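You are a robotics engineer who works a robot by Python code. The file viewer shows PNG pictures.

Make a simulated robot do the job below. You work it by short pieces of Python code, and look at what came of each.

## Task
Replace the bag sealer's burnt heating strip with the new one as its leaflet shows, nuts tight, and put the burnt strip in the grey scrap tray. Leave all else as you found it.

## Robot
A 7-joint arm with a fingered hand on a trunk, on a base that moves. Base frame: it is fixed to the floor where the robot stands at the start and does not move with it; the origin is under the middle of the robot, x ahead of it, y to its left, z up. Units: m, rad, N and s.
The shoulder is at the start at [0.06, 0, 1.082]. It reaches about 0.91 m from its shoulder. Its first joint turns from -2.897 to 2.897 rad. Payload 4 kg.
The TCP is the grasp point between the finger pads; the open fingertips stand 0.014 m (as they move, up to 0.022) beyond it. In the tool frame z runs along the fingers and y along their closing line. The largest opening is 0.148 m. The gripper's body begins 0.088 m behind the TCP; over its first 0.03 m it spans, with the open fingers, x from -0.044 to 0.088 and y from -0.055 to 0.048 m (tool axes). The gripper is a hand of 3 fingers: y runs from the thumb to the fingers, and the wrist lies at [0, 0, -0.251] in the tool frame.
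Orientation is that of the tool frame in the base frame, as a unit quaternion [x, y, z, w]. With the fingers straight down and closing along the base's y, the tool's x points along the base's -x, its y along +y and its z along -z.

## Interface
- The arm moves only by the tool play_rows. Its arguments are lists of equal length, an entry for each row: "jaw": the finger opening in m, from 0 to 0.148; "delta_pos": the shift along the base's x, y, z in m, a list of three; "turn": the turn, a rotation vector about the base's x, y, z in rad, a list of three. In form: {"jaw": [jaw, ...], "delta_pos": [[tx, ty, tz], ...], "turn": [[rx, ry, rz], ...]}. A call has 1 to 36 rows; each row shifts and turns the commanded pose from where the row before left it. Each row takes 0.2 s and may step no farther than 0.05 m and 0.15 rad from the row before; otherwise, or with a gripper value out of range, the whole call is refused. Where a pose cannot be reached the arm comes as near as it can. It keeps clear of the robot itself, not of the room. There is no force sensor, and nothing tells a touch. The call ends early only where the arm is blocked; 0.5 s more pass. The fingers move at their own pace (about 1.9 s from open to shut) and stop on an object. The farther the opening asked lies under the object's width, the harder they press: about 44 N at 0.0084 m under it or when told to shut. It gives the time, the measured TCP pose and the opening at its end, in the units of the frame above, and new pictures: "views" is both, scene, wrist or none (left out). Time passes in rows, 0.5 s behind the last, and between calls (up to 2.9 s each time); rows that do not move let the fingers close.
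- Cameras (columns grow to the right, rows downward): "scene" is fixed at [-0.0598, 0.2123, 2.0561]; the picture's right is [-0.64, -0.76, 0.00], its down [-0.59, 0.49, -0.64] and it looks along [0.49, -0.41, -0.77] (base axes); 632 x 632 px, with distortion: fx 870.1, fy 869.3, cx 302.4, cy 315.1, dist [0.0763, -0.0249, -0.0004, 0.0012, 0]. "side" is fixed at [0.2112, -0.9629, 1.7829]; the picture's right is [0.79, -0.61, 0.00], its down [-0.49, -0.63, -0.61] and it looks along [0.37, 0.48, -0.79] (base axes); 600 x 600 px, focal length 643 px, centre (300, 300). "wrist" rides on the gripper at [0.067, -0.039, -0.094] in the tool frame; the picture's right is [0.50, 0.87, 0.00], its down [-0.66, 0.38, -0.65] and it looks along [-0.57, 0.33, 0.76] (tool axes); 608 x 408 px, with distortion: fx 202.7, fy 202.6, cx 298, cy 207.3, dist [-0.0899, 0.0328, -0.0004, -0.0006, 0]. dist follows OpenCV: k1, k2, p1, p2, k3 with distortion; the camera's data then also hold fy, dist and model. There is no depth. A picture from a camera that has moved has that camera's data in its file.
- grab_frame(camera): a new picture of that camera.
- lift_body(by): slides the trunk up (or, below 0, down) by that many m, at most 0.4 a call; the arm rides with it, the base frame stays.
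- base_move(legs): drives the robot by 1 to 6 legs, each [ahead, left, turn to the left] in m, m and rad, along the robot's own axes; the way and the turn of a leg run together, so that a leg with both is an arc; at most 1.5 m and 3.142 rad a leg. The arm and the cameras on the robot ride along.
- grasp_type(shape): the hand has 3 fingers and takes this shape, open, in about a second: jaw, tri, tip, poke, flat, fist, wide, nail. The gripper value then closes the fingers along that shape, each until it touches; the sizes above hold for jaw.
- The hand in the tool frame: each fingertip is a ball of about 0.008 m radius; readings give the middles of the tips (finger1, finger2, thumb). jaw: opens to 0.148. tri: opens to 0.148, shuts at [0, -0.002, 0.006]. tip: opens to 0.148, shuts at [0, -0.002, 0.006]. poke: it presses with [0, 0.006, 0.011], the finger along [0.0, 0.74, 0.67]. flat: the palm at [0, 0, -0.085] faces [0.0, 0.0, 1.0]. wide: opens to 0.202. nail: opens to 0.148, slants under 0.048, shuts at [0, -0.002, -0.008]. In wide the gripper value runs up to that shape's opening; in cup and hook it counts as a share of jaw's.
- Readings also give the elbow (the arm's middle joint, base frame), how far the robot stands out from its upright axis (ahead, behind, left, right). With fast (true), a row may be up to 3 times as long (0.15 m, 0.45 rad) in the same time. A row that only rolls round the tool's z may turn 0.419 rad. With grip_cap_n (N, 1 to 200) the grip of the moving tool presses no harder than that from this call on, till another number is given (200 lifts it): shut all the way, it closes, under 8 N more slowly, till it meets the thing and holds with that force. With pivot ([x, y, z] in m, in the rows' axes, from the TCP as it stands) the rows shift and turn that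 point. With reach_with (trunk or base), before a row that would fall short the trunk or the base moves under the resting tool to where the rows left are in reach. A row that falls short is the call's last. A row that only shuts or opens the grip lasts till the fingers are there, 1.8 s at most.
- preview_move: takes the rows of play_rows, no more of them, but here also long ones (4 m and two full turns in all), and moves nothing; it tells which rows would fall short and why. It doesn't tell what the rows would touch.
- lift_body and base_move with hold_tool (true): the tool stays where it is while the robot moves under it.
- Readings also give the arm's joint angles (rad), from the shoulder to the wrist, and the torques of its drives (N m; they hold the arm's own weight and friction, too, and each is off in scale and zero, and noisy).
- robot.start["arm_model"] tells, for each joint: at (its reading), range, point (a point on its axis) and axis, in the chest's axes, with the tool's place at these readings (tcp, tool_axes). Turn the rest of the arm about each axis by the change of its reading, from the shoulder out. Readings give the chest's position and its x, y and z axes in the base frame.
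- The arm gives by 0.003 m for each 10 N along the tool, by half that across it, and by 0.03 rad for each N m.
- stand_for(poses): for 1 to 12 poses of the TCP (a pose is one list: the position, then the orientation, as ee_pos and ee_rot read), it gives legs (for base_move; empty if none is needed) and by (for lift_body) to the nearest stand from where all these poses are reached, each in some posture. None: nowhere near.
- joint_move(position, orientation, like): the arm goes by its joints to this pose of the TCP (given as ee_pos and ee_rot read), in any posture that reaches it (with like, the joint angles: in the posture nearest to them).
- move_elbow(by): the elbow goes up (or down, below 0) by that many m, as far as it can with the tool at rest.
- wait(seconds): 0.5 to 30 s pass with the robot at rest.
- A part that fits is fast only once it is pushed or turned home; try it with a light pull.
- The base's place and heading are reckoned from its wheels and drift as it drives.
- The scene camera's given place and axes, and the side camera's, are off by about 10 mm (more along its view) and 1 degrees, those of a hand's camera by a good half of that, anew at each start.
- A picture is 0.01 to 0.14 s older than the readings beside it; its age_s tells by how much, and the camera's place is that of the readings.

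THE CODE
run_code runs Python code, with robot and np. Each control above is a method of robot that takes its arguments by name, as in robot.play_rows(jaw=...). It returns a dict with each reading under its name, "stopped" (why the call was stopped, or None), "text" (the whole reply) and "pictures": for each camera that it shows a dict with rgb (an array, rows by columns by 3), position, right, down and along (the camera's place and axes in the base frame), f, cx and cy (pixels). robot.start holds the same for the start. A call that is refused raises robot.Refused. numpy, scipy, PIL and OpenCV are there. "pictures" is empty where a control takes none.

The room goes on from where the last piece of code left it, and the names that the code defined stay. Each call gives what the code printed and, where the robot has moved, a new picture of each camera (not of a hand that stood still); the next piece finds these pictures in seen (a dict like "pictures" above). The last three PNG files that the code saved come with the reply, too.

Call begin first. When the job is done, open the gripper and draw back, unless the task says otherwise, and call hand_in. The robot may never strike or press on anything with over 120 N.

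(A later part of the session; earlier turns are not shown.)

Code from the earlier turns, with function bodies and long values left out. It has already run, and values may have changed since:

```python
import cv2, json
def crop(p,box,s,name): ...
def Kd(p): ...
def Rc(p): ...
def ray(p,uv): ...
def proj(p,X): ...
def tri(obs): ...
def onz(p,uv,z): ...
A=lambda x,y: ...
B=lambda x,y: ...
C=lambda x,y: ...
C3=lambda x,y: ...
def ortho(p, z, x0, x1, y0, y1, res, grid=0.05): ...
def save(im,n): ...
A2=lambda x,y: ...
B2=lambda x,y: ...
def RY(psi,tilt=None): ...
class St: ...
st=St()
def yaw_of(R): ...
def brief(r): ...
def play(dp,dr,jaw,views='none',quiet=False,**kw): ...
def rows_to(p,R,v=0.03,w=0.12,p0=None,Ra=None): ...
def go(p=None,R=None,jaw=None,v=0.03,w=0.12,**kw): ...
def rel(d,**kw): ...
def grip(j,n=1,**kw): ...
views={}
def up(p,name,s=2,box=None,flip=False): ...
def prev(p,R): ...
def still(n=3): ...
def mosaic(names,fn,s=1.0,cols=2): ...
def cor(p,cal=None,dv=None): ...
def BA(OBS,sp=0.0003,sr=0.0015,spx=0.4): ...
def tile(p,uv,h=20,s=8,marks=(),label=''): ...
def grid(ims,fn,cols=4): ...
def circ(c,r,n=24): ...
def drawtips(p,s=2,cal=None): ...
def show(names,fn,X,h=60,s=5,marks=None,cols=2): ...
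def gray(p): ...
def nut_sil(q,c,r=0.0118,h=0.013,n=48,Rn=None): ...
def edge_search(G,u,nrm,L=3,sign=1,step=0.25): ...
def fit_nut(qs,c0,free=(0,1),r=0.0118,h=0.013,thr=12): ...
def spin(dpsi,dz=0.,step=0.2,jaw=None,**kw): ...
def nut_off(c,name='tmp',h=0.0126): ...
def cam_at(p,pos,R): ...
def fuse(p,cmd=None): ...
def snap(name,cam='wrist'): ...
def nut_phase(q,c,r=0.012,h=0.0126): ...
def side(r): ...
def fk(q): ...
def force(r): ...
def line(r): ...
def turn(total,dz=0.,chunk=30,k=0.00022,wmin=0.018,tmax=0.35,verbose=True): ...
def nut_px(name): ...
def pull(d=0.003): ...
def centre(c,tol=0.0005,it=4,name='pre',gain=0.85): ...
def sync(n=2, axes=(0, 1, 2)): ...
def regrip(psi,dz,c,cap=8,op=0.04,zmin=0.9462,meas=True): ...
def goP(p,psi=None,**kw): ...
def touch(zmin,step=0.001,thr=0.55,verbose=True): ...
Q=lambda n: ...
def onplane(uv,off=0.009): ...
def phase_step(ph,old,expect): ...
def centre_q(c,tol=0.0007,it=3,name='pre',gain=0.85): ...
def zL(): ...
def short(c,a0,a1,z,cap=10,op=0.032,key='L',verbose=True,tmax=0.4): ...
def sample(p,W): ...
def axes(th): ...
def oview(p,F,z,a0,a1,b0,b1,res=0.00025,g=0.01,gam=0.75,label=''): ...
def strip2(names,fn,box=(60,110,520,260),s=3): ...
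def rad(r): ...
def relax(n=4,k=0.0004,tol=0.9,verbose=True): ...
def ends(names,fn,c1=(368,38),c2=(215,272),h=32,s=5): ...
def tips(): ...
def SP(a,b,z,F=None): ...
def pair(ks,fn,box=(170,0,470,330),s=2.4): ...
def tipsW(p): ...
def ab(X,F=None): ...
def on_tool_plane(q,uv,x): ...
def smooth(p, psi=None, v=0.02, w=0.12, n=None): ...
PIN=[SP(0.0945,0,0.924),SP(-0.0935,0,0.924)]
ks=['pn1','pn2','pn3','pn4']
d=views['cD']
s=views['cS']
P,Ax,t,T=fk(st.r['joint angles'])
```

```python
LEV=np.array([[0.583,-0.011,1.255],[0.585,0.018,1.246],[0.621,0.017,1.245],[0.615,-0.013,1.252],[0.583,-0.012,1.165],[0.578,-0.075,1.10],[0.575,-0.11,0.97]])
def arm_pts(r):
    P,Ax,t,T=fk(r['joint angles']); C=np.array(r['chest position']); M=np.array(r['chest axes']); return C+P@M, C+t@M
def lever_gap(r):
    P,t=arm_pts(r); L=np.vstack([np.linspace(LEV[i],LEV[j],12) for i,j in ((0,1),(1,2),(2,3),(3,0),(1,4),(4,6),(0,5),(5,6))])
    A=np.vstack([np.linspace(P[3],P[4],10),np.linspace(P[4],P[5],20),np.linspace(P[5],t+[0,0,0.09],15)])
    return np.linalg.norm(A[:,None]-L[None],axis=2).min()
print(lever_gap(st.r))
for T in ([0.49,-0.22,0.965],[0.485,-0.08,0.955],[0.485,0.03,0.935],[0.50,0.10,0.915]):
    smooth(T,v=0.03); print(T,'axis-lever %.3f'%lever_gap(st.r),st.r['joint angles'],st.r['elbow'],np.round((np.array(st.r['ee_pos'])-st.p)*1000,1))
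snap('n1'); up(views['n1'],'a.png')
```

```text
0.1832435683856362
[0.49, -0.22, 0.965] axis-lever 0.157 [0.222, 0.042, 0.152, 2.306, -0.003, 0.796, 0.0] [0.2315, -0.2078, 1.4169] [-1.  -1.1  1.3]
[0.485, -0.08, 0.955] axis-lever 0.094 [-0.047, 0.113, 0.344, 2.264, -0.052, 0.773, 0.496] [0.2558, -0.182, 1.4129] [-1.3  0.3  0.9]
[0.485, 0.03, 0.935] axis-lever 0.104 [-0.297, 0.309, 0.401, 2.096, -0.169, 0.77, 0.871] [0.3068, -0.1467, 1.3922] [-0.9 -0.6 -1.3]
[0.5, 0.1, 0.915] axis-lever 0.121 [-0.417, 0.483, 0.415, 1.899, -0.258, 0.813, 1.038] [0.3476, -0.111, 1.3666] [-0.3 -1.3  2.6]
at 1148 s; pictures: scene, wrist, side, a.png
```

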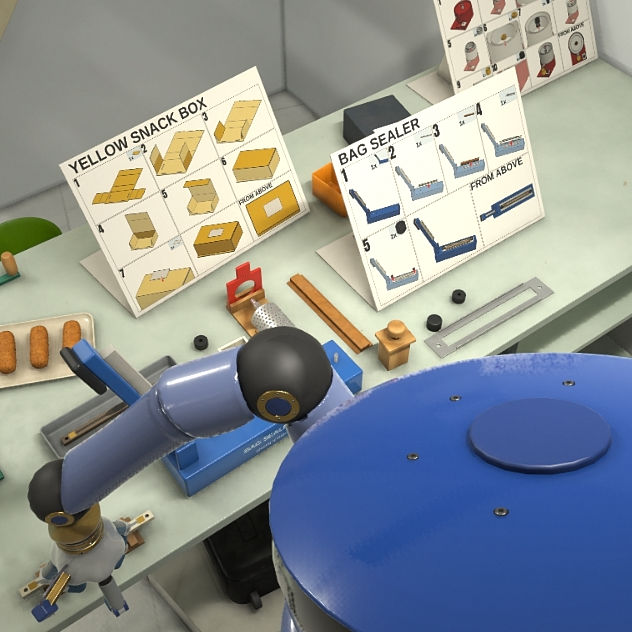

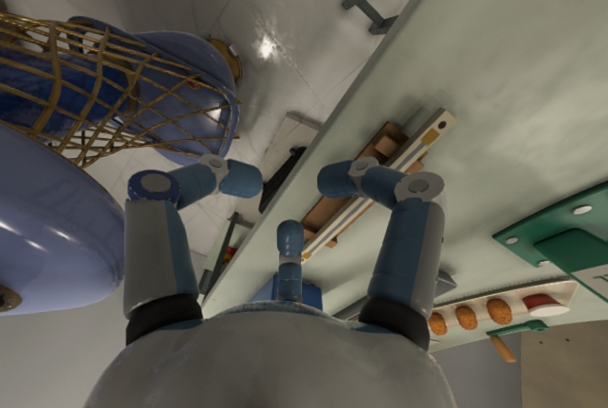

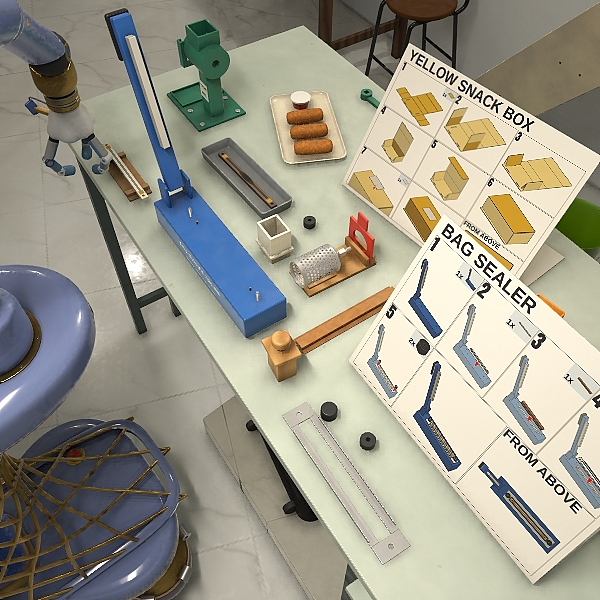

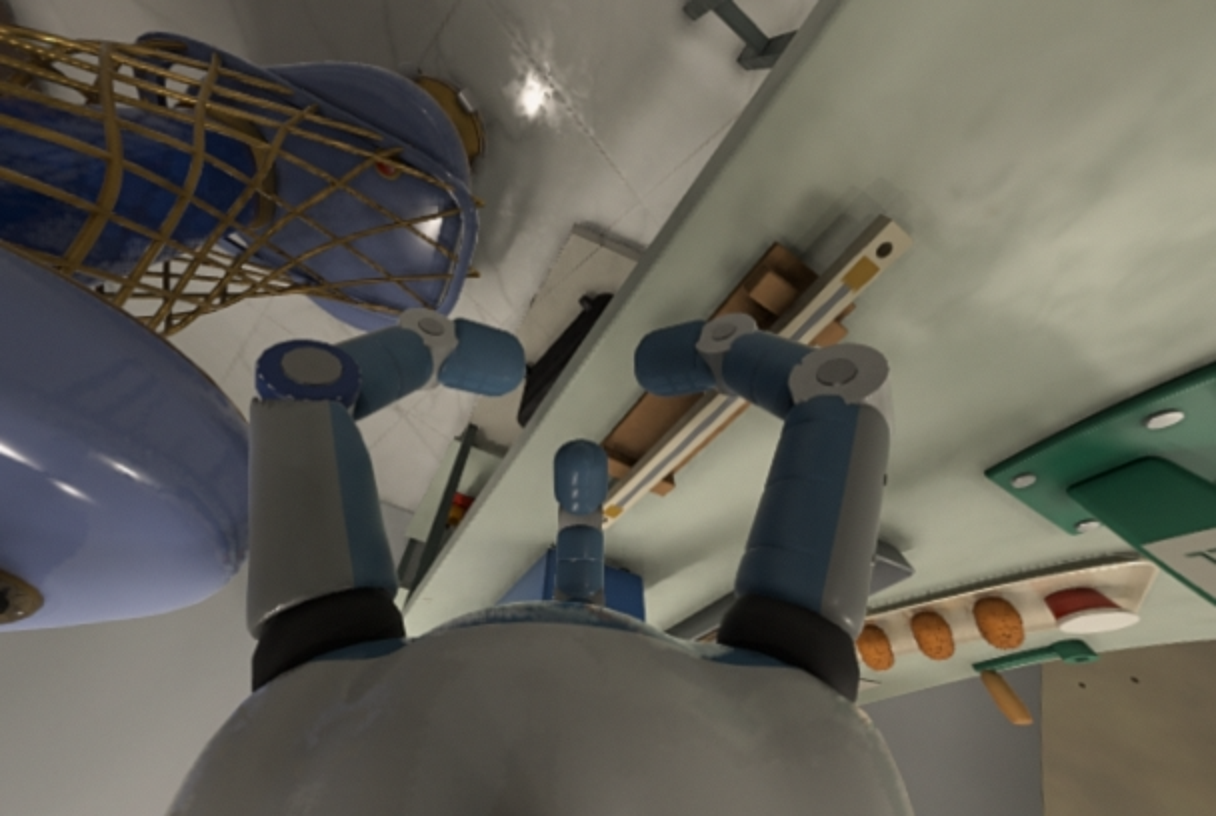

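```python
for T in ([0.52,0.10,0.90],[0.54,0.097,0.898],[0.56,0.092,0.897],[0.575,0.0855,0.897]):
    smooth(T,v=0.015); g=lever_gap(st.r); print(T,'axis-lever %.3f'%g,st.r['elbow'],np.round((np.array(st.r['ee_pos'])-st.p)*1000,1),np.round(force(st.r),2))
    snap('n%d'%round(T[0]*1000))
    if g<0.078: break
print(sync(2)); snap('n2')
NF=(0.570,0.0855,-3.5)
save(np.vstack([oview(cor(views[k]),NF,0.882,-0.14,0.14,-0.03,0.03,0.00025,label=k) for k in ('n540','n560','n2') if k in views]),'b.png')
```

```text
[0.52, 0.1, 0.9] axis-lever 0.106 [0.3649, -0.1046, 1.3531] [-0.5 -0.9  2.2] [-0.22 -0.23  0.04]
[0.54, 0.097, 0.898] axis-lever 0.090 [0.375, -0.104, 1.3453] [-0.6 -1.   1.8] [-0.19 -0.39 -0.01]
[0.56, 0.092, 0.897] axis-lever 0.074 [0.3832, -0.1051, 1.3356] [-0.1  0.   0.8] [-0.39 -0.08  0.01]
[-0.0004  0.0004  0.0007]
at 1152 s; pictures: scene, wrist, side, b.png
```

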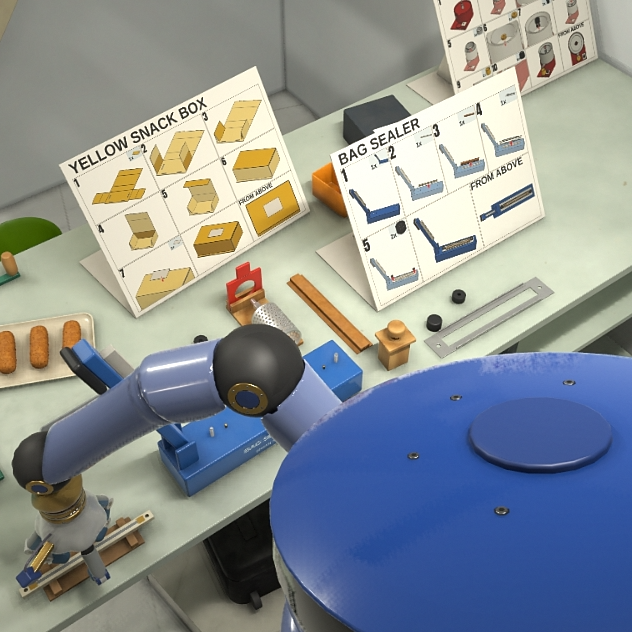

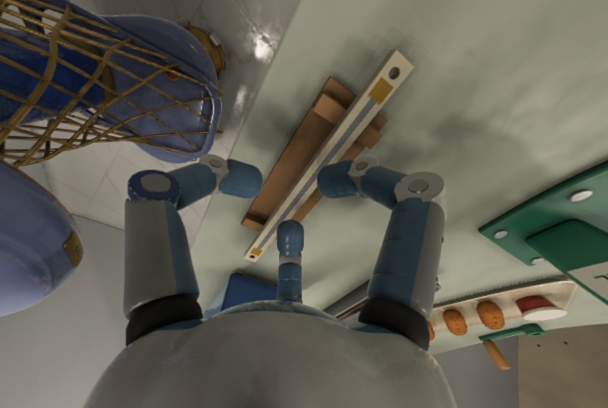

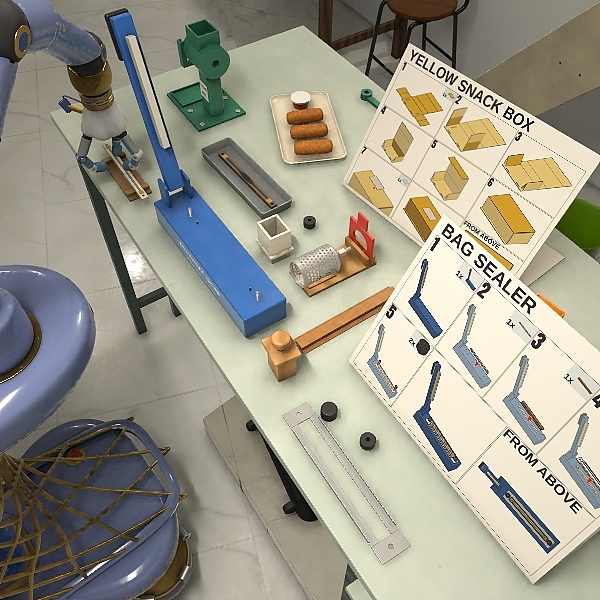

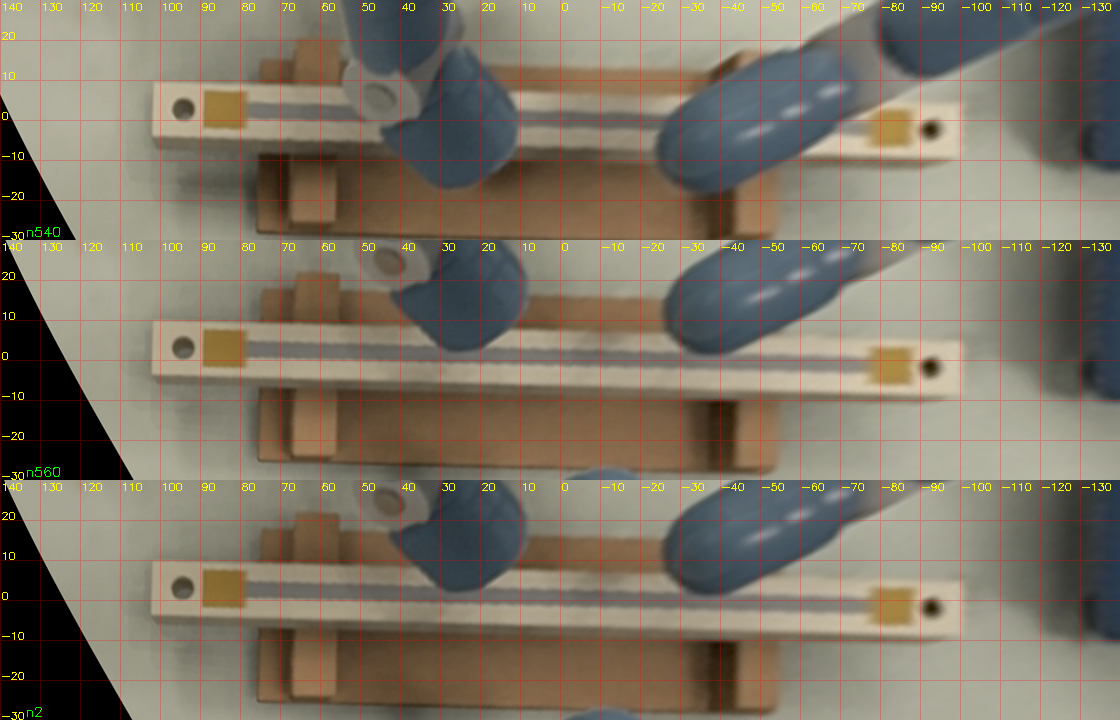

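```python
d=snap('cD','side'); s=snap('cS','scene')
P,t=arm_pts(st.r); off=np.array([0.0085,-0.008,0.0145])
ims=[]
for p,c in ((d,(100,90)),(s,(130,430))):
    pts=np.vstack([np.linspace(P[3],P[4],8),np.linspace(P[4],P[5],16),np.linspace(P[5],t,12),LEV])-off
    im=tile(p,c,120,3); u0,v0=c[0]-120,c[1]-120
    for m in proj(p,pts): cv2.circle(im,(int((m[0]-u0+0.5)*3),int((m[1]-v0+0.5)*3)),3,(255,0,0),-1)
    ims.append(im)
save(np.hstack(ims),'a.png')
def blob(p,uv,h=7,dark=True):
    # centre of a dark blob near uv
    g=p['rgb'].astype(float).mean(2); u,v=uv
    for it in range(3):
        u0,v0=int(round(u)),int(round(v)); ys,xs=np.mgrid[v0-h:v0+h+1,u0-h:u0+h+1]; w=g[v0-h:v0+h+1,u0-h:u0+h+1]
        ring=np.hypot(xs-u,ys-v); bg=np.median(w[(ring>h-1.5)&(ring<=h)]); lo=w[ring<=h].min()
        m=np.clip((bg-w)/(bg-lo)*2.5-0.6,0,1)*(ring<=h); u,v=(m*xs).sum()/m.sum(),(m*ys).sum()/m.sum()
    return np.array([u,v])
def ok_px(k,X): return proj(cor(views[k]),X)[0]
HL=SP(0.094,0.003,0.882,NF); HR=SP(-0.093,-0.002,0.882,NF)
ks=['n1','n520','n540','n560','n2']; ims=[]; oL=[];oR=[]
for k in ks:
    u=blob(views[k],ok_px(k,HL),8); oL.append((cor(views[k]),u)); ims.append(tile(views[k],u,14,8,[u],k))
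for k in ks:
    u=blob(views[k],ok_px(k,HR),3); oR.append((cor(views[k]),u)); ims.append(tile(views[k],u,14,8,[u],k))
grid(ims,'b.png',5)
print(tri(oL)); print([onz(q,u,0.882).round(4) for q,u in oL]); print([onz(q,u,0.882).round(4) for q,u in oR])
```

```text
(array([0.5796, 0.18  , 0.8802]), [0.0007800500286053091, 0.0003371235838280681, 0.00046985922620028625, 0.00036020321819277794, 0.00020642810241984765])
[array([0.5787, 0.1806, 0.882 ]), array([0.5782, 0.1802, 0.882 ]), array([0.5785, 0.1794, 0.882 ]), array([0.5789, 0.1794, 0.882 ]), array([0.5789, 0.1796, 0.882 ])]
[array([ 0.556 , -0.0017,  0.882 ]), array([ 0.5612, -0.0013,  0.882 ]), array([ 0.562 , -0.0067,  0.882 ]), array([ 0.5626, -0.0066,  0.882 ]), array([ 0.5625, -0.007 ,  0.882 ])]
at 1152 s; pictures: a.png, b.png
```

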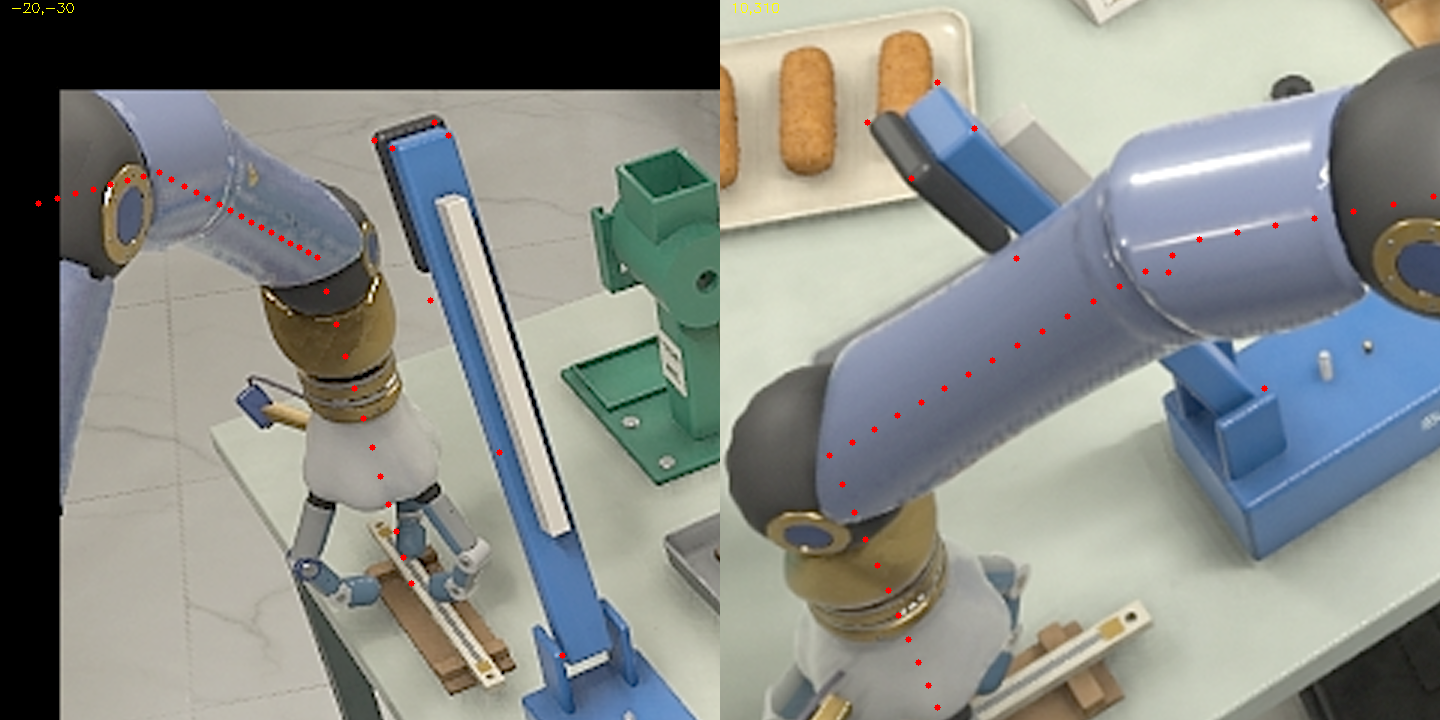

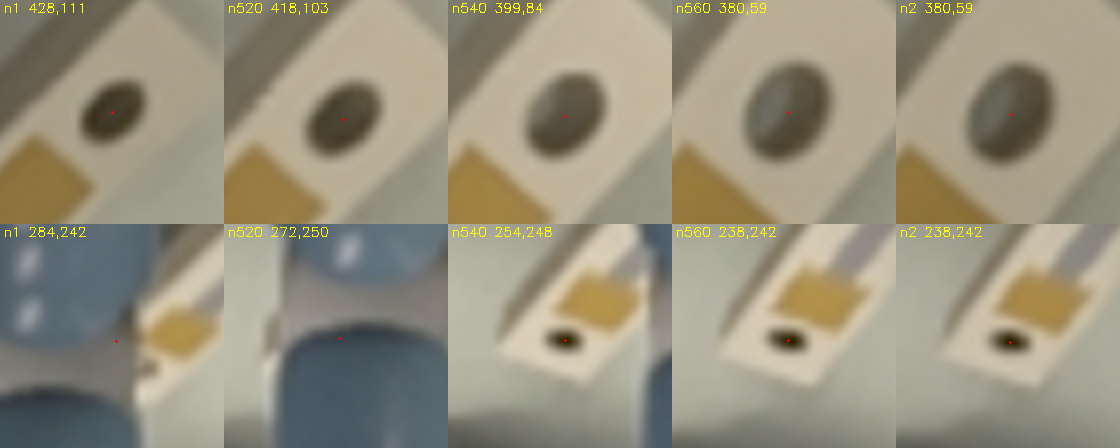

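```python
def tray(q,uv):
    o,v=ray(q,uv); Ri=q['ee_R'].inv(); return Ri.apply(o-q['ee_pos']),Ri.apply(v)
from scipy.optimize import brentq
def holes_tool(p,uL,uR,D=0.189):
    q=cor(p); o1,v1=tray(q,uL); o2,v2=tray(q,uR)
    f=lambda z: np.linalg.norm((o1+v1*(z-o1[2])/v1[2])-(o2+v2*(z-o2[2])/v2[2]))-D
    z=brentq(f,-0.06,0.2); A=o1+v1*(z-o1[2])/v1[2]; B=o2+v2*(z-o2[2])/v2[2]
    return A,B
def rep(A,B): 
    C=(A+B)/2; print('  centre tool mm',(C*1000).round(2),'angle %.2f'%np.degrees(np.arctan2((A-B)[1],(A-B)[0])))
for k in ('s7','s9','s14','s17'):
    uL=blob(views[k],(398,35),11) if k in('s14',) else np.array([398,35.]); uR=blob(views[k],(235,268.5),3); print(k,uL,uR); rep(*holes_tool(views[k],uL,uR))
NF=(0.5711,0.0857,-4.98)
T=SP(0,0.0047,0.890,NF); smooth(T,-94.98,v=0.008); print('axis-lever %.3f'%lever_gap(st.r)); print(sync(2)); go(T,quiet=True); line(st.r)
def new_holes(k,F=None,z=0.881):
    F=NF if F is None else F; p=views[k]
    uL=blob(p,ok_px(k,SP(0.0945,0,z,F)),11); uR=blob(p,ok_px(k,SP(-0.0945,0,z,F)),3); return uL,uR
p=snap('n3'); uL,uR=new_holes('n3'); A,B=holes_tool(p,uL,uR); rep(A,B); print([ (p['ee_pos']+p['ee_R'].apply(X)).round(4) for X in (A,B)])
grid([tile(p,uL,16,10,[uL]),tile(p,uR,16,10,[uR]),tile(views['s14'],(398,35),16,10,[(398,35)])],'a.png',3)
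```

```text
s7 [398.  35.] [233.5336 268.9958]
  centre tool mm [ 0.81 -5.06 -7.64] angle 0.54
s9 [398.  35.] [235.0704 269.6856]
  centre tool mm [ 0.77 -4.33 -7.81] angle 0.07
s14 [397.3685  34.269 ] [234.7656 268.3375]
  centre tool mm [ 1.03 -4.67 -6.76] angle 0.24
s17 [398.  35.] [234.7511 268.1064]
  centre tool mm [ 1.05 -4.48 -6.55] angle 0.40
axis-lever 0.061
[ 0.0004  0.0003 -0.0006]
psi -95 cmd [0.5758 0.0853 0.89  ] err [-0.2 -0.9  0.9] w 0.0385 tipz [-0.0075, -0.0076, -0.0077] F [ 0.49 -0.13 -0.01] t2,t4 -10.61 -4.02
  centre tool mm [ 0.77 -4.42  8.78] angle 0.29
[array([0.5794, 0.1802, 0.8816]), array([ 0.563 , -0.0081,  0.8812])]
at 1155 s; pictures: scene, wrist, side, a.png
```

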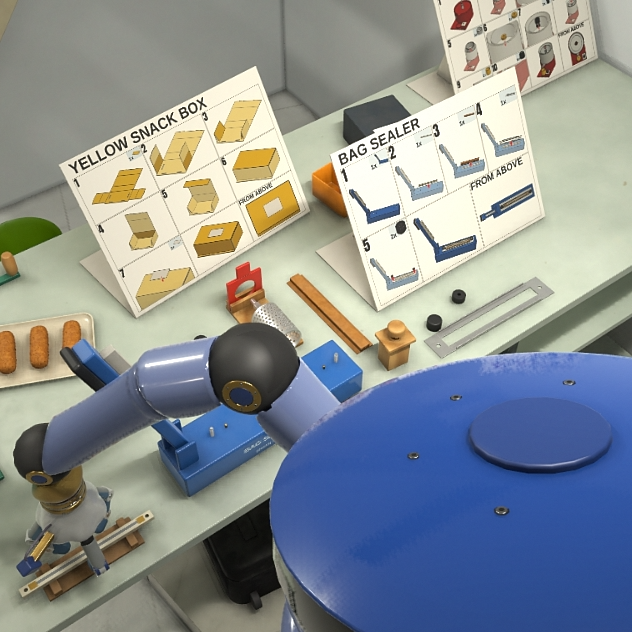

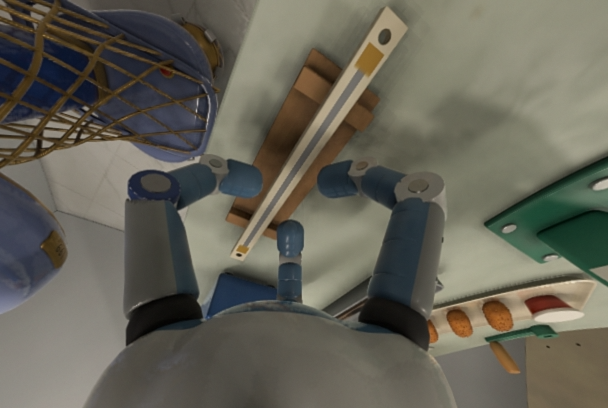

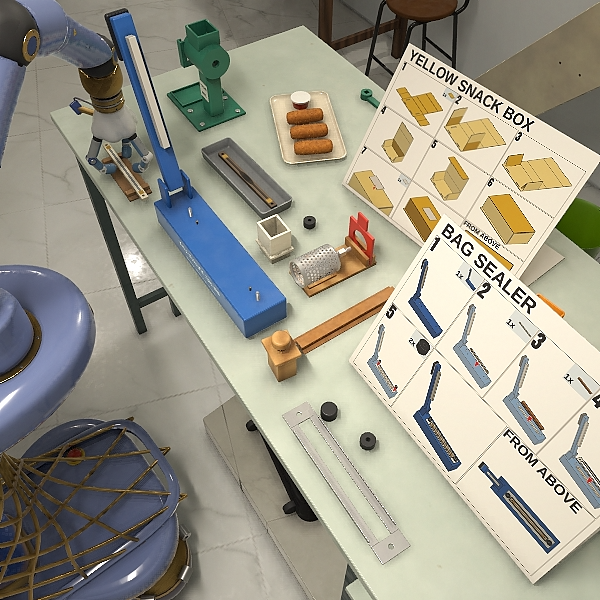

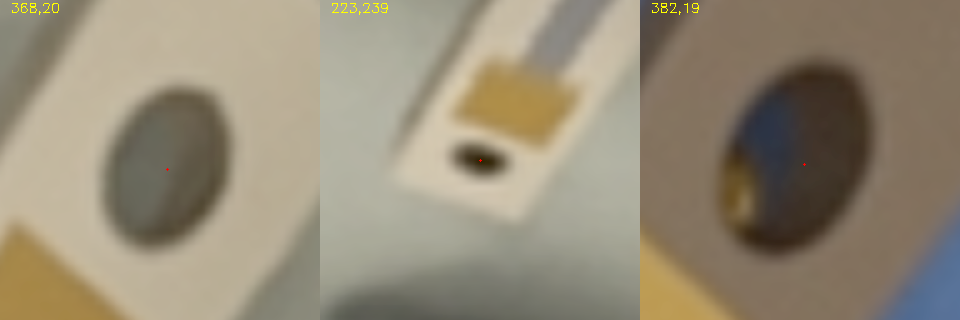

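```python
NF=(0.5712,0.0860,-4.98)
rel([0,0,-0.0153],v=0.004,quiet=True); line(st.r)
for i in range(2):
    p=snap('n4'); uL,uR=new_holes('n4',z=0.8814); A,B=holes_tool(p,uL,uR); rep(A,B)
    C=(A+B)/2-np.array([0.0005,-0.0045,-0.0066]); dW=st.R.apply(C)
    if np.abs(C).max()<0.0006: break
    rel(dW*0.9,quiet=True); line(st.r)
grip(0.016,1,quiet=True,grip_cap_n=5); line(st.r); tips()
for i in range(2):
    still(4); line(st.r); tips()
p=snap('n5'); uL,uR=new_holes('n5',z=0.8814); A,B=holes_tool(p,uL,uR); rep(A,B); print(uL,uR)
ks=['n4','n5']
grid([tile(views[k],(398,36),30,6,label=k) for k in ks]+[tile(views[k],(234,272),30,6,label=k) for k in ks]+[tile(views[k],(288,195),36,5,label=k) for k in ks],'a.png',2)
```

```text
psi -95 cmd [0.5758 0.0853 0.8747] err [ 0.9 -0.8  0.2] w 0.0385 tipz [-0.0075, -0.0076, -0.0077] F [-0.38 -0.03  0.03] t2,t4 -10.71 -3.56
  centre tool mm [ 0.34 -4.54 -4.31] angle 0.26
psi -95 cmd [0.5757 0.0851 0.8726] err [-1.7 -0.9  0.3] w 0.0385 tipz [-0.0075, -0.0076, -0.0077] F [-0.14 -0.19  0.01] t2,t4 -10.53 -3.7
  centre tool mm [ 1.11 -3.97 -7.46] angle 0.29
psi -95 cmd [0.5763 0.0857 0.8734] err [-0.3 -0.2  2.2] w 0.0385 tipz [-0.0075, -0.0076, -0.0077] F [0.16 0.02 0.03] t2,t4 -10.43 -3.82
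psi -95 cmd [0.5763 0.0857 0.8734] err [-0.4 -0.2  2.3] w 0.0205 tipz [-0.0098, -0.0095, -0.0099] F [ 0.5   0.03 -0.01] t2,t4 -10.86 -3.65
    tips [[11.7, 7.5, -9.8], [-12.4, 7.9, -9.5], [-0.8, -17.8, -9.9]]
psi -95 cmd [0.5763 0.0857 0.8734] err [-0.4 -0.3  2.5] w 0.0189 tipz [-0.0095, -0.0095, -0.0099] F [ 0.24 -0.    0.01] t2,t4 -10.27 -3.51
    tips [[11.1, 8.5, -9.5], [-12.4, 7.9, -9.5], [-0.8, -17.8, -9.9]]
psi -95 cmd [0.5763 0.0857 0.8734] err [-0.3 -0.3  2.5] w 0.0189 tipz [-0.0093, -0.0095, -0.0099] F [ 0.45 -0.34  0.01] t2,t4 -10.32 -3.48
    tips [[12.5, 8.2, -9.3], [-12.4, 7.9, -9.5], [-0.8, -17.8, -9.9]]
  centre tool mm [ 0.29 -5.12 -7.08] angle 0.36
[395.8022  35.8871] [233.7405 268.8075]
at 1160 s; pictures: scene, wrist, side, a.png
```

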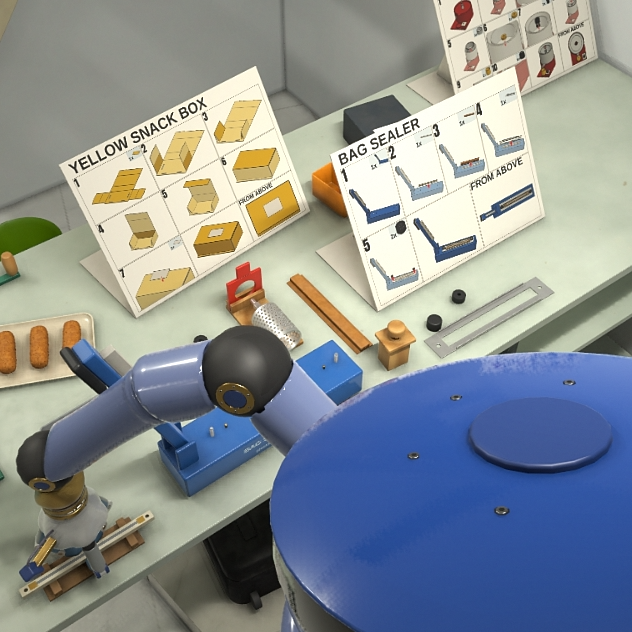

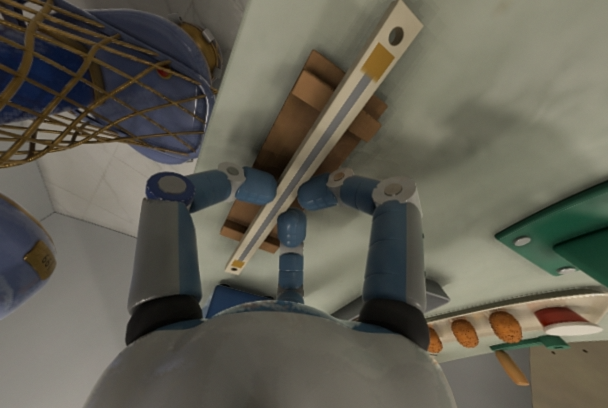

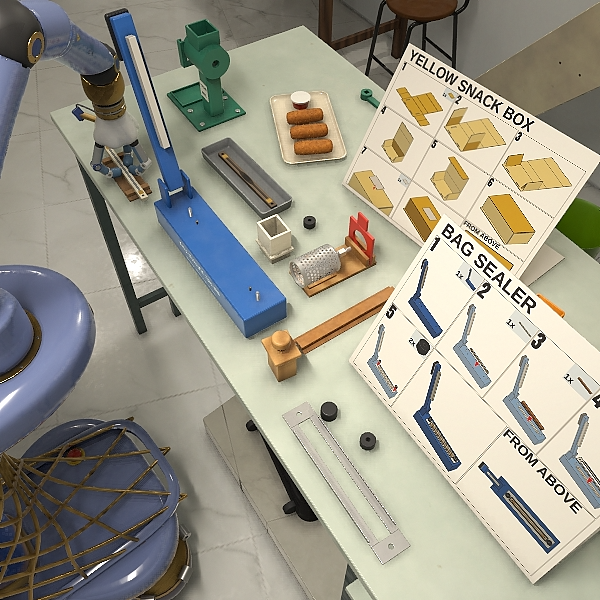

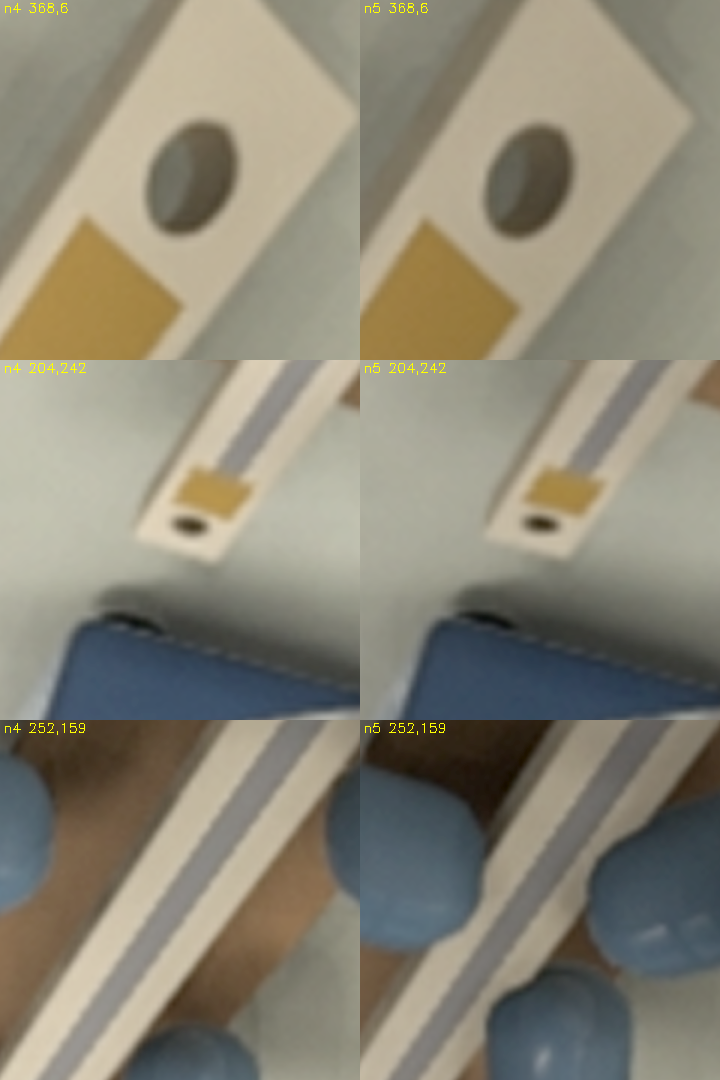

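```python
def held(k):
    p=snap(k); uL=blob(p,(396,36),11); uR=blob(p,(234,268.5),3); A,B=holes_tool(p,uL,uR); print(k,uL.round(1),uR.round(1),end=''); rep(A,B); return A,B
for i in range(3):
    rel([0,0,0.004],v=0.002,quiet=True); line(st.r); held('n6')
tips()
smooth(st.p+[-0.012,0,0],v=0.006); held('n7'); still(15); held('n8'); tips(); print(lever_gap(st.r))
ks=['n5','n8']
grid([tile(views[k],(398,36),30,6,label=k) for k in ks]+[tile(views[k],(234,272),30,6,label=k) for k in ks]+[tile(views[k],(288,195),36,5,label=k) for k in ks],'a.png',2)
```

```text
psi -95 cmd [0.5763 0.0857 0.8774] err [ 0.1 -0.9  0.6] w 0.0186 tipz [-0.0093, -0.0095, -0.0099] F [ 0.34  0.06 -0.  ] t2,t4 -10.76 -3.97
n6 [393.9  34.9] [234.5 268.5]  centre tool mm [ 0.23 -5.18 -6.49] angle -0.02
psi -95 cmd [0.5763 0.0857 0.8814] err [-0.2  0.1  1.3] w 0.0186 tipz [-0.0093, -0.0095, -0.0099] F [ 0.63 -0.25 -0.03] t2,t4 -10.92 -3.88
n6 [394.   34.9] [234.5 268.5]  centre tool mm [ 0.24 -5.17 -6.5 ] angle -0.02
psi -95 cmd [0.5763 0.0857 0.8854] err [-0.9  0.   0.8] w 0.0186 tipz [-0.0093, -0.0095, -0.0099] F [ 0.3  -0.01  0.01] t2,t4 -10.59 -4.06
n6 [394.   34.9] [234.5 268.5]  centre tool mm [ 0.25 -5.17 -6.52] angle -0.01
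    tips [[12.5, 8.2, -9.3], [-12.4, 7.9, -9.5], [-0.8, -17.8, -9.9]]
n7 [394.   34.9] [234.5 268.5]  centre tool mm [ 0.24 -5.17 -6.51] angle -0.01
n8 [394.   34.9] [234.5 268.5]  centre tool mm [ 0.24 -5.17 -6.51] angle -0.01
    tips [[12.5, 8.2, -9.3], [-12.4, 7.9, -9.5], [-0.8, -17.8, -9.9]]
0.0694057558876541
at 1167 s; pictures: scene, wrist, side, a.png
```

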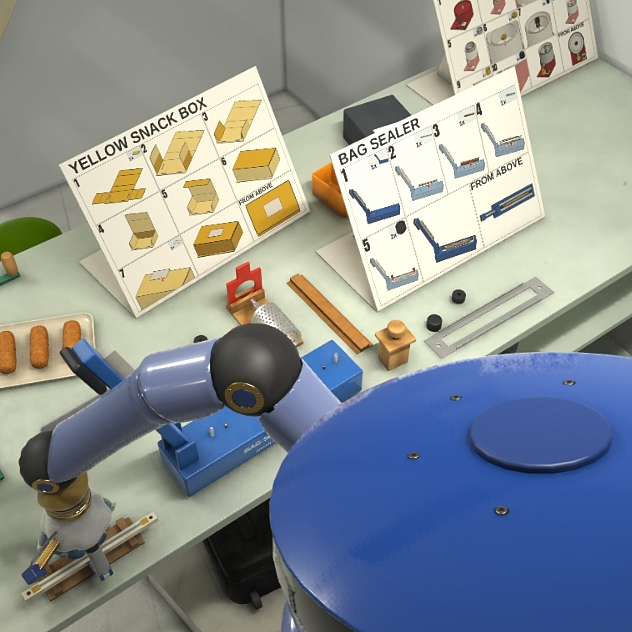

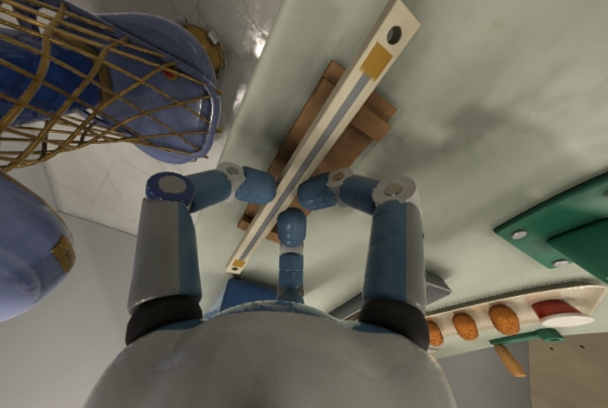

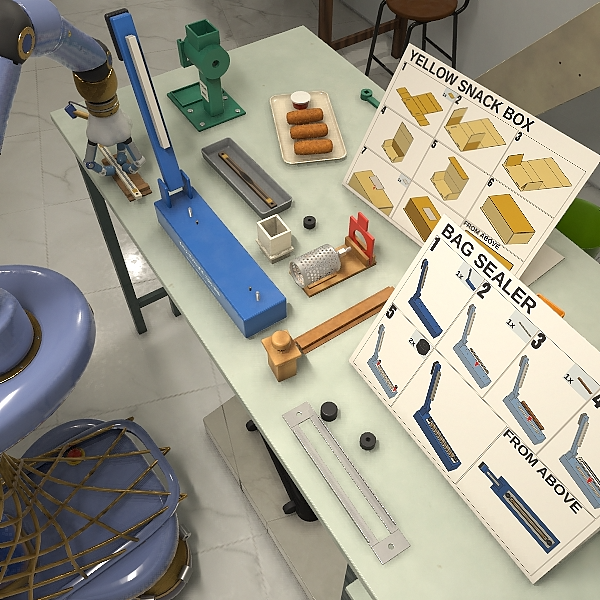

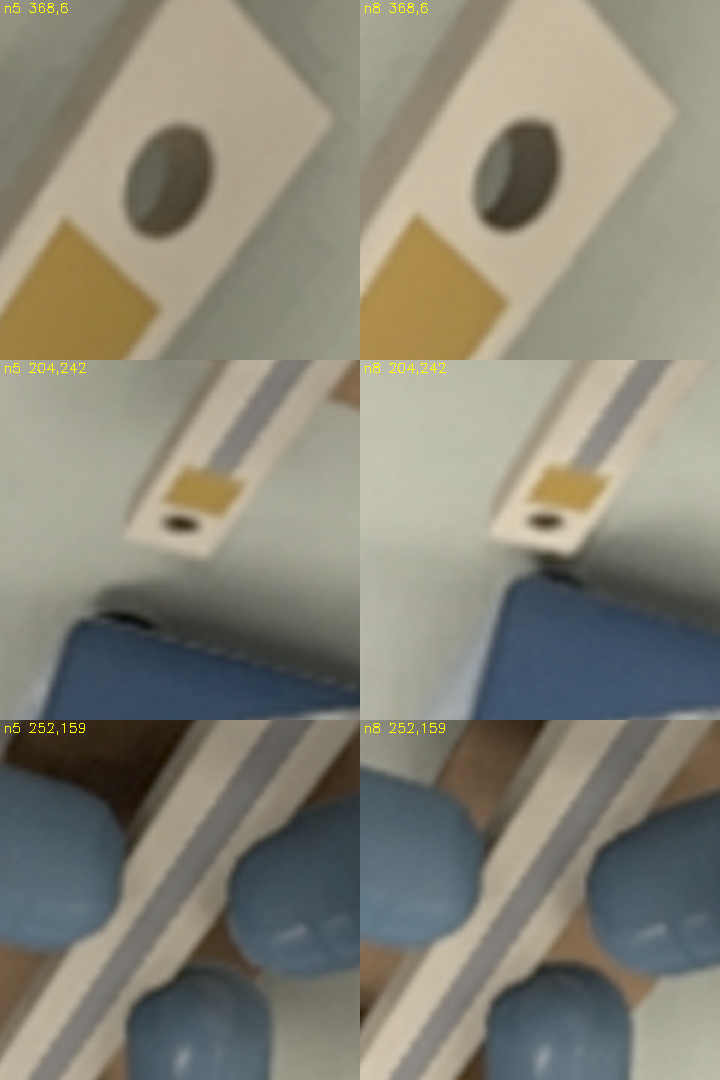

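```python
def tview(p,z,x0,x1,y0,y1,res=0.0001):
    q=cor(p); X=np.arange(x1,x0,-res); Y=np.arange(y1,y0,-res)
    L=np.stack(np.broadcast_arrays(X[None,:],Y[:,None],z),-1); W=q['ee_pos']+q['ee_R'].apply(L.reshape(-1,3)).reshape(L.shape)
    return sample(q,W),X,Y
import matplotlib
```

```text
Traceback (most recent call last):
  File "code112", line 5, in <module>
    import matplotlib
ModuleNotFoundError: No module named 'matplotlib'
at 1167 s; pictures: none, as the robot has not moved
```

```python
ims=[]
for k,z in (('n4',-0.0075),('n5',-0.0071),('n8',-0.0065),('s14',-0.0068)):
    im,X,Y=tview(views[k],z,0.06,0.106,-0.019,0.006,0.00008)
    g=im[:,(X>0.062)&(X<0.076)].astype(float).mean((1,2)); dg=np.abs(np.gradient(cv2.GaussianBlur(g[:,None],(1,0),0,sigmaY=2)[:,0]))
    pk=[i for i in range(4,len(dg)-4) if dg[i]==dg[i-4:i+5].max() and dg[i]>0.35]
    print(k,[(round(Y[i]*1000,2),round(dg[i],1)) for i in pk])
    im=(255*(im/255.)**0.7).astype(np.uint8); cv2.putText(im,k,(3,12),0,0.5,(255,255,0),1); ims.append(im)
grid(ims,'a.png',2)
print(tray(cor(views['n8']),(300,200))[0])
```

```text
n4 [(np.float64(4.24), np.float64(0.6)), (np.float64(3.2), np.float64(8.8)), (np.float64(-0.48), np.float64(0.8)), (np.float64(-1.44), np.float64(5.8)), (np.float64(-2.4), np.float64(0.6)), (np.float64(-5.68), np.float64(6.5)), (np.float64(-10.56), np.float64(8.3)), (np.float64(-12.4), np.float64(3.0))]
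n5 [(np.float64(3.04), np.float64(0.5)), (np.float64(1.92), np.float64(8.1)), (np.float64(-1.52), np.float64(0.6)), (np.float64(-2.48), np.float64(5.2)), (np.float64(-3.52), np.float64(0.5)), (np.float64(-6.72), np.float64(5.6)), (np.float64(-11.52), np.float64(6.6)), (np.float64(-13.68), np.float64(3.3))]
n8 [(np.float64(2.32), np.float64(0.6)), (np.float64(1.28), np.float64(9.4)), (np.float64(-2.08), np.float64(0.6)), (np.float64(-3.04), np.float64(6.0)), (np.float64(-4.0), np.float64(0.5)), (np.float64(-7.12), np.float64(6.4)), (np.float64(-11.92), np.float64(6.1)), (np.float64(-14.4), np.float64(4.7)), (np.float64(-18.4), np.float64(0.4))]
s14 [(np.float64(2.32), np.float64(1.7)), (np.float64(-2.08), np.float64(2.5)), (np.float64(-6.4), np.float64(2.7)), (np.float64(-11.28), np.float64(3.6)), (np.float64(-13.12), np.float64(2.4)), (np.float64(-15.44), np.float64(0.5))]
[ 0.0735 -0.0359 -0.1079]
at 1167 s; pictures: a.png
```

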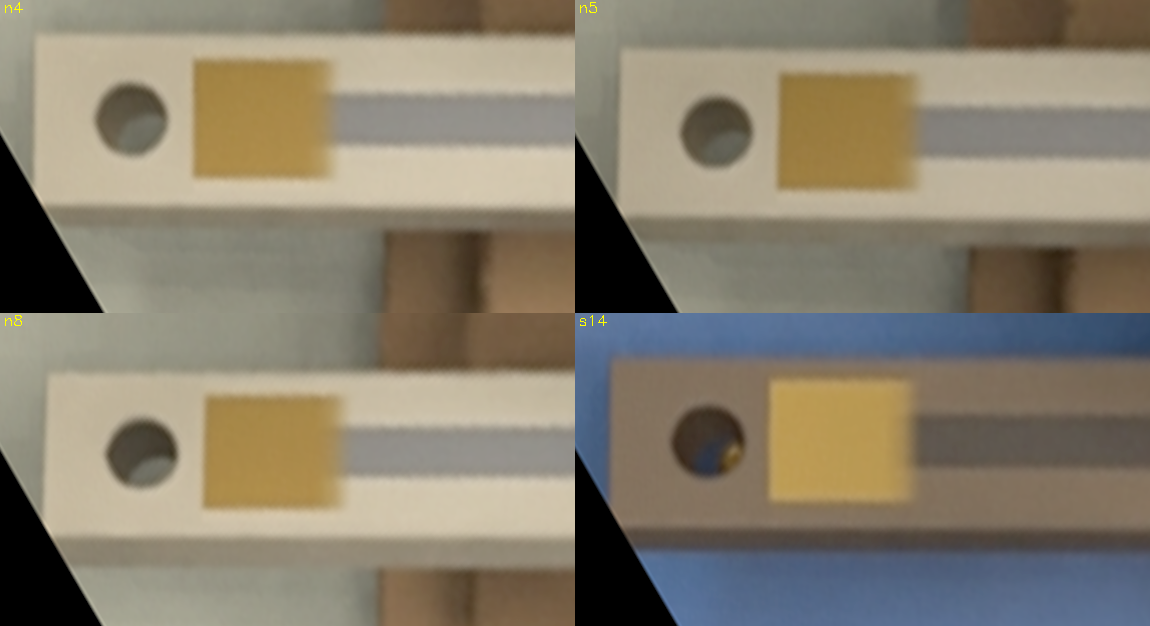

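```python
smooth([0.515,0.095,0.895],v=0.015); held('n9')
for T in ([0.508,0.06,0.935],[0.503,-0.08,0.945],[0.505,-0.2,0.952]):
    smooth(T,v=0.022); print(T,'axis-lever %.3f'%lever_gap(st.r)); held('n9')
smooth([0.5866,-0.2739,0.952],-94.06,v=0.02); held('n9'); print(sync(2))
go([0.5866+0.012,-0.2739,0.945],v=0.005,quiet=True); A,B=held('n10'); line(st.r); tips()
up(views['n10'],'a.png')
```

```text
n9 [394.1  34.9] [234.6 268.5]  centre tool mm [ 0.26 -5.11 -6.48] angle -0.03
[0.508, 0.06, 0.935] axis-lever 0.096
n9 [394.7  35. ] [234.5 268.5]  centre tool mm [ 0.36 -5.04 -6.56] angle 0.07
[0.503, -0.08, 0.945] axis-lever 0.075
n9 [394.  35.] [234.4 268.5]  centre tool mm [ 0.23 -5.17 -6.49] angle 0.01
[0.505, -0.2, 0.952] axis-lever 0.128
n9 [393.7  34.8] [234.4 268.4]  centre tool mm [ 0.22 -5.22 -6.46] angle -0.03
n9 [393.6  34.8] [234.4 268.4]  centre tool mm [ 0.2  -5.28 -6.45] angle -0.03
[-0.0009 -0.      0.0007]
n10 [393.5  34.9] [234.4 268.4]  centre tool mm [ 0.18 -5.27 -6.45] angle -0.04
psi -94 cmd [ 0.5986 -0.2739  0.945 ] err [ 0.6 -0.8 -1. ] w 0.0186 tipz [-0.0093, -0.0095, -0.0099] F [-0.2   0.    0.01] t2,t4 -8.77 -3.88
    tips [[12.5, 8.2, -9.3], [-12.4, 7.9, -9.5], [-0.8, -17.8, -9.9]]
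at 1178 s; pictures: scene, wrist, side, a.png
```

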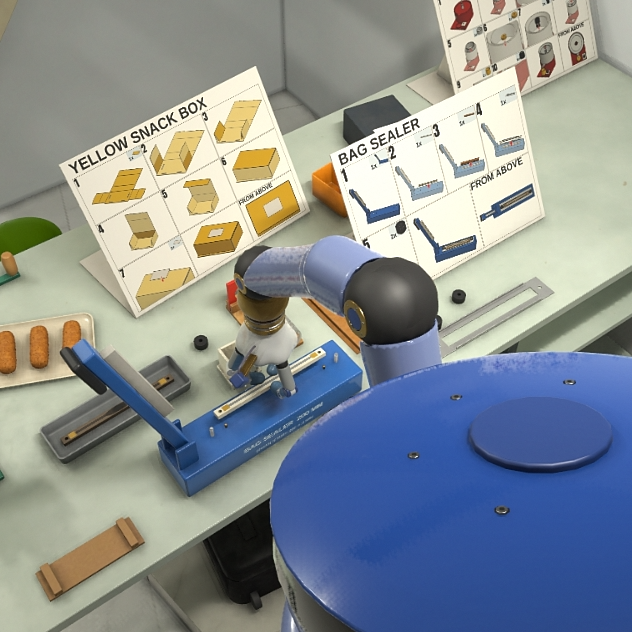

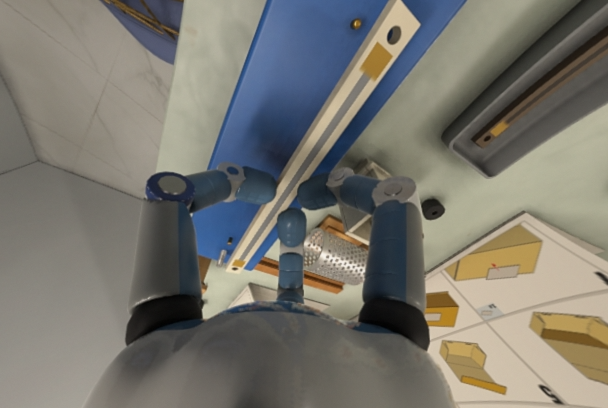

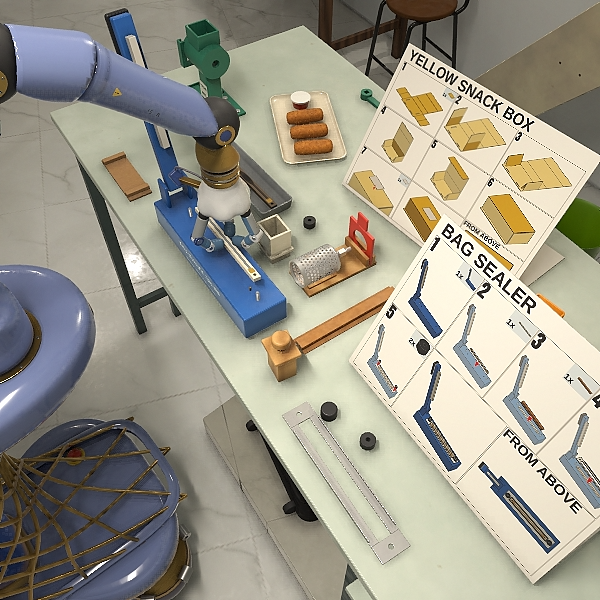

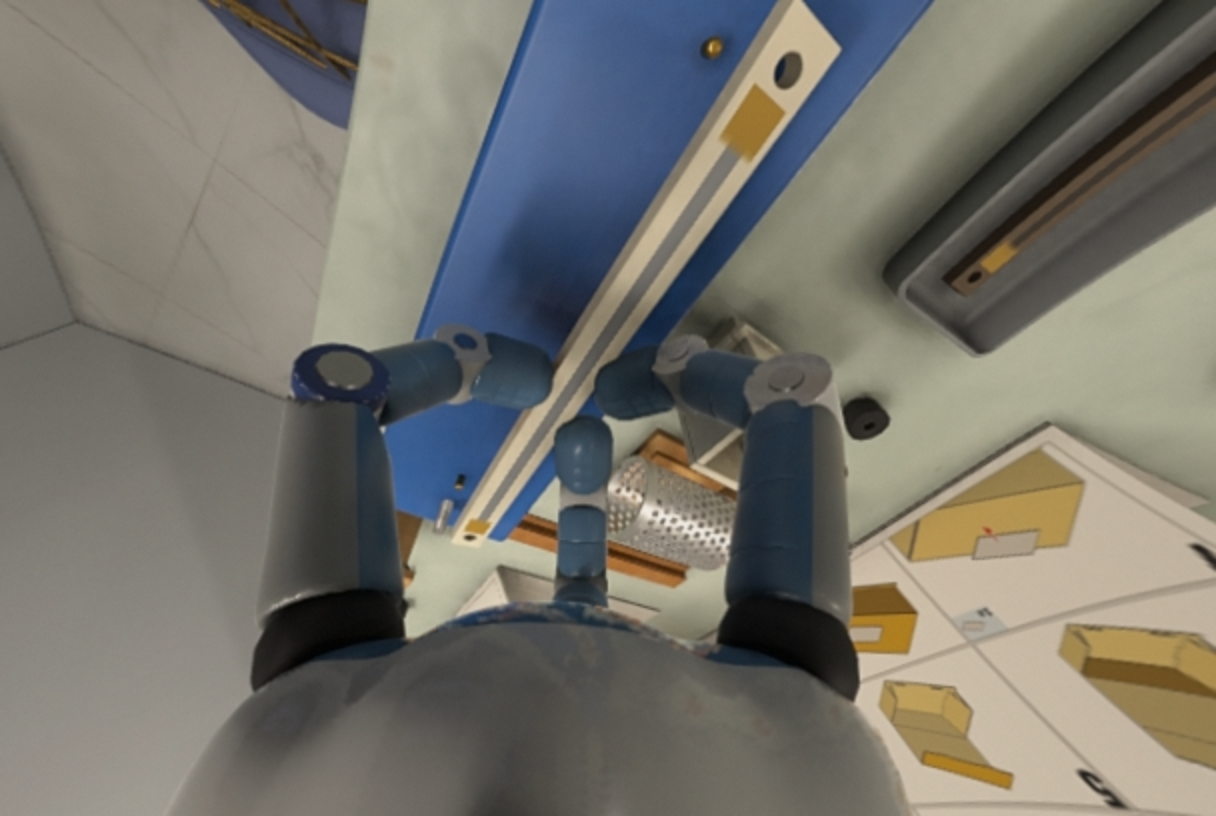

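```python
go([0.5866+0.012,-0.2739,0.932],v=0.004,quiet=True); A,B=held('n11'); line(st.r)
def gold(p,uv,h=8,lo=0.45):
    im=p['rgb'].astype(float); g=im[...,0]-0.3*im[...,2]; u,v=uv
    for it in range(3):
        u0,v0=int(round(u)),int(round(v)); ys,xs=np.mgrid[max(0,v0-h):v0+h+1,u0-h:u0+h+1]; w=g[max(0,v0-h):v0+h+1,u0-h:u0+h+1]
        ring=np.hypot(xs-u,ys-v); bg=np.median(w[(ring>h-1.5)&(ring<=h)]); hi=np.percentile(w[ring<=h],97)
        m=np.clip(((w-bg)/(hi-bg)-lo)*5,0,1)*(ring<=h); u,v=(m*xs).sum()/m.sum(),(m*ys).sum()/m.sum()
    return np.array([u,v])
PIN=[SP(0.095,0.0007,0.926),SP(-0.094,-0.0003,0.926)]
ims=[]
for k in ('pn1','pn2','n10','n11'):
    p=views[k]; uL=gold(p,ok_px(k,PIN[0]),8); uR=gold(p,ok_px(k,PIN[1]),3); a_,b_=holes_tool(p,uL,uR); print(k,uL.round(1),uR.round(1),end=''); rep(a_,b_)
    print('    world',(ab([p['ee_pos']+p['ee_R'].apply(X) for X in (a_,b_)])*1000).round(1).tolist())
    ims+=[tile(p,uL,14,10,[uL],k),tile(p,uR,14,10,[uR],k)]
grid(ims[0::2]+ims[1::2],'a.png',4)
```

```text
n11 [393.5  34.9] [234.4 268.4]  centre tool mm [ 0.18 -5.29 -6.45] angle -0.03
psi -94 cmd [ 0.5986 -0.2739  0.932 ] err [-0.3  0.2 -1.3] w 0.0186 tipz [-0.0093, -0.0095, -0.0099] F [0.01 0.15 0.04] t2,t4 -8.83 -3.82
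pn1 [378.7  39.8] [238.7 250.4]  centre tool mm [-0.53 -4.66 14.29] angle 0.54
    world [[94.4, 0.3, 927.0], [-94.6, -0.3, 926.2]]
pn2 [385.6  38.1] [237.  257.2]  centre tool mm [ 0.1  -4.67  5.88] angle 0.53
    world [[94.7, 0.4, 925.6], [-94.3, -0.3, 924.9]]
n10 [356.7  23.3] [229.  242.8]  centre tool mm [ -0.61 -16.44  19.17] angle 0.24
    world [[94.8, 1.7, 925.1], [-94.2, 0.4, 925.3]]
n11 [363.3  20.1] [225.3 252.9]  centre tool mm [ -0.37 -16.7    6.58] angle 0.29
    world [[95.0, 1.1, 924.6], [-94.0, -0.4, 924.9]]
at 1179 s; pictures: scene, wrist, side, a.png
```

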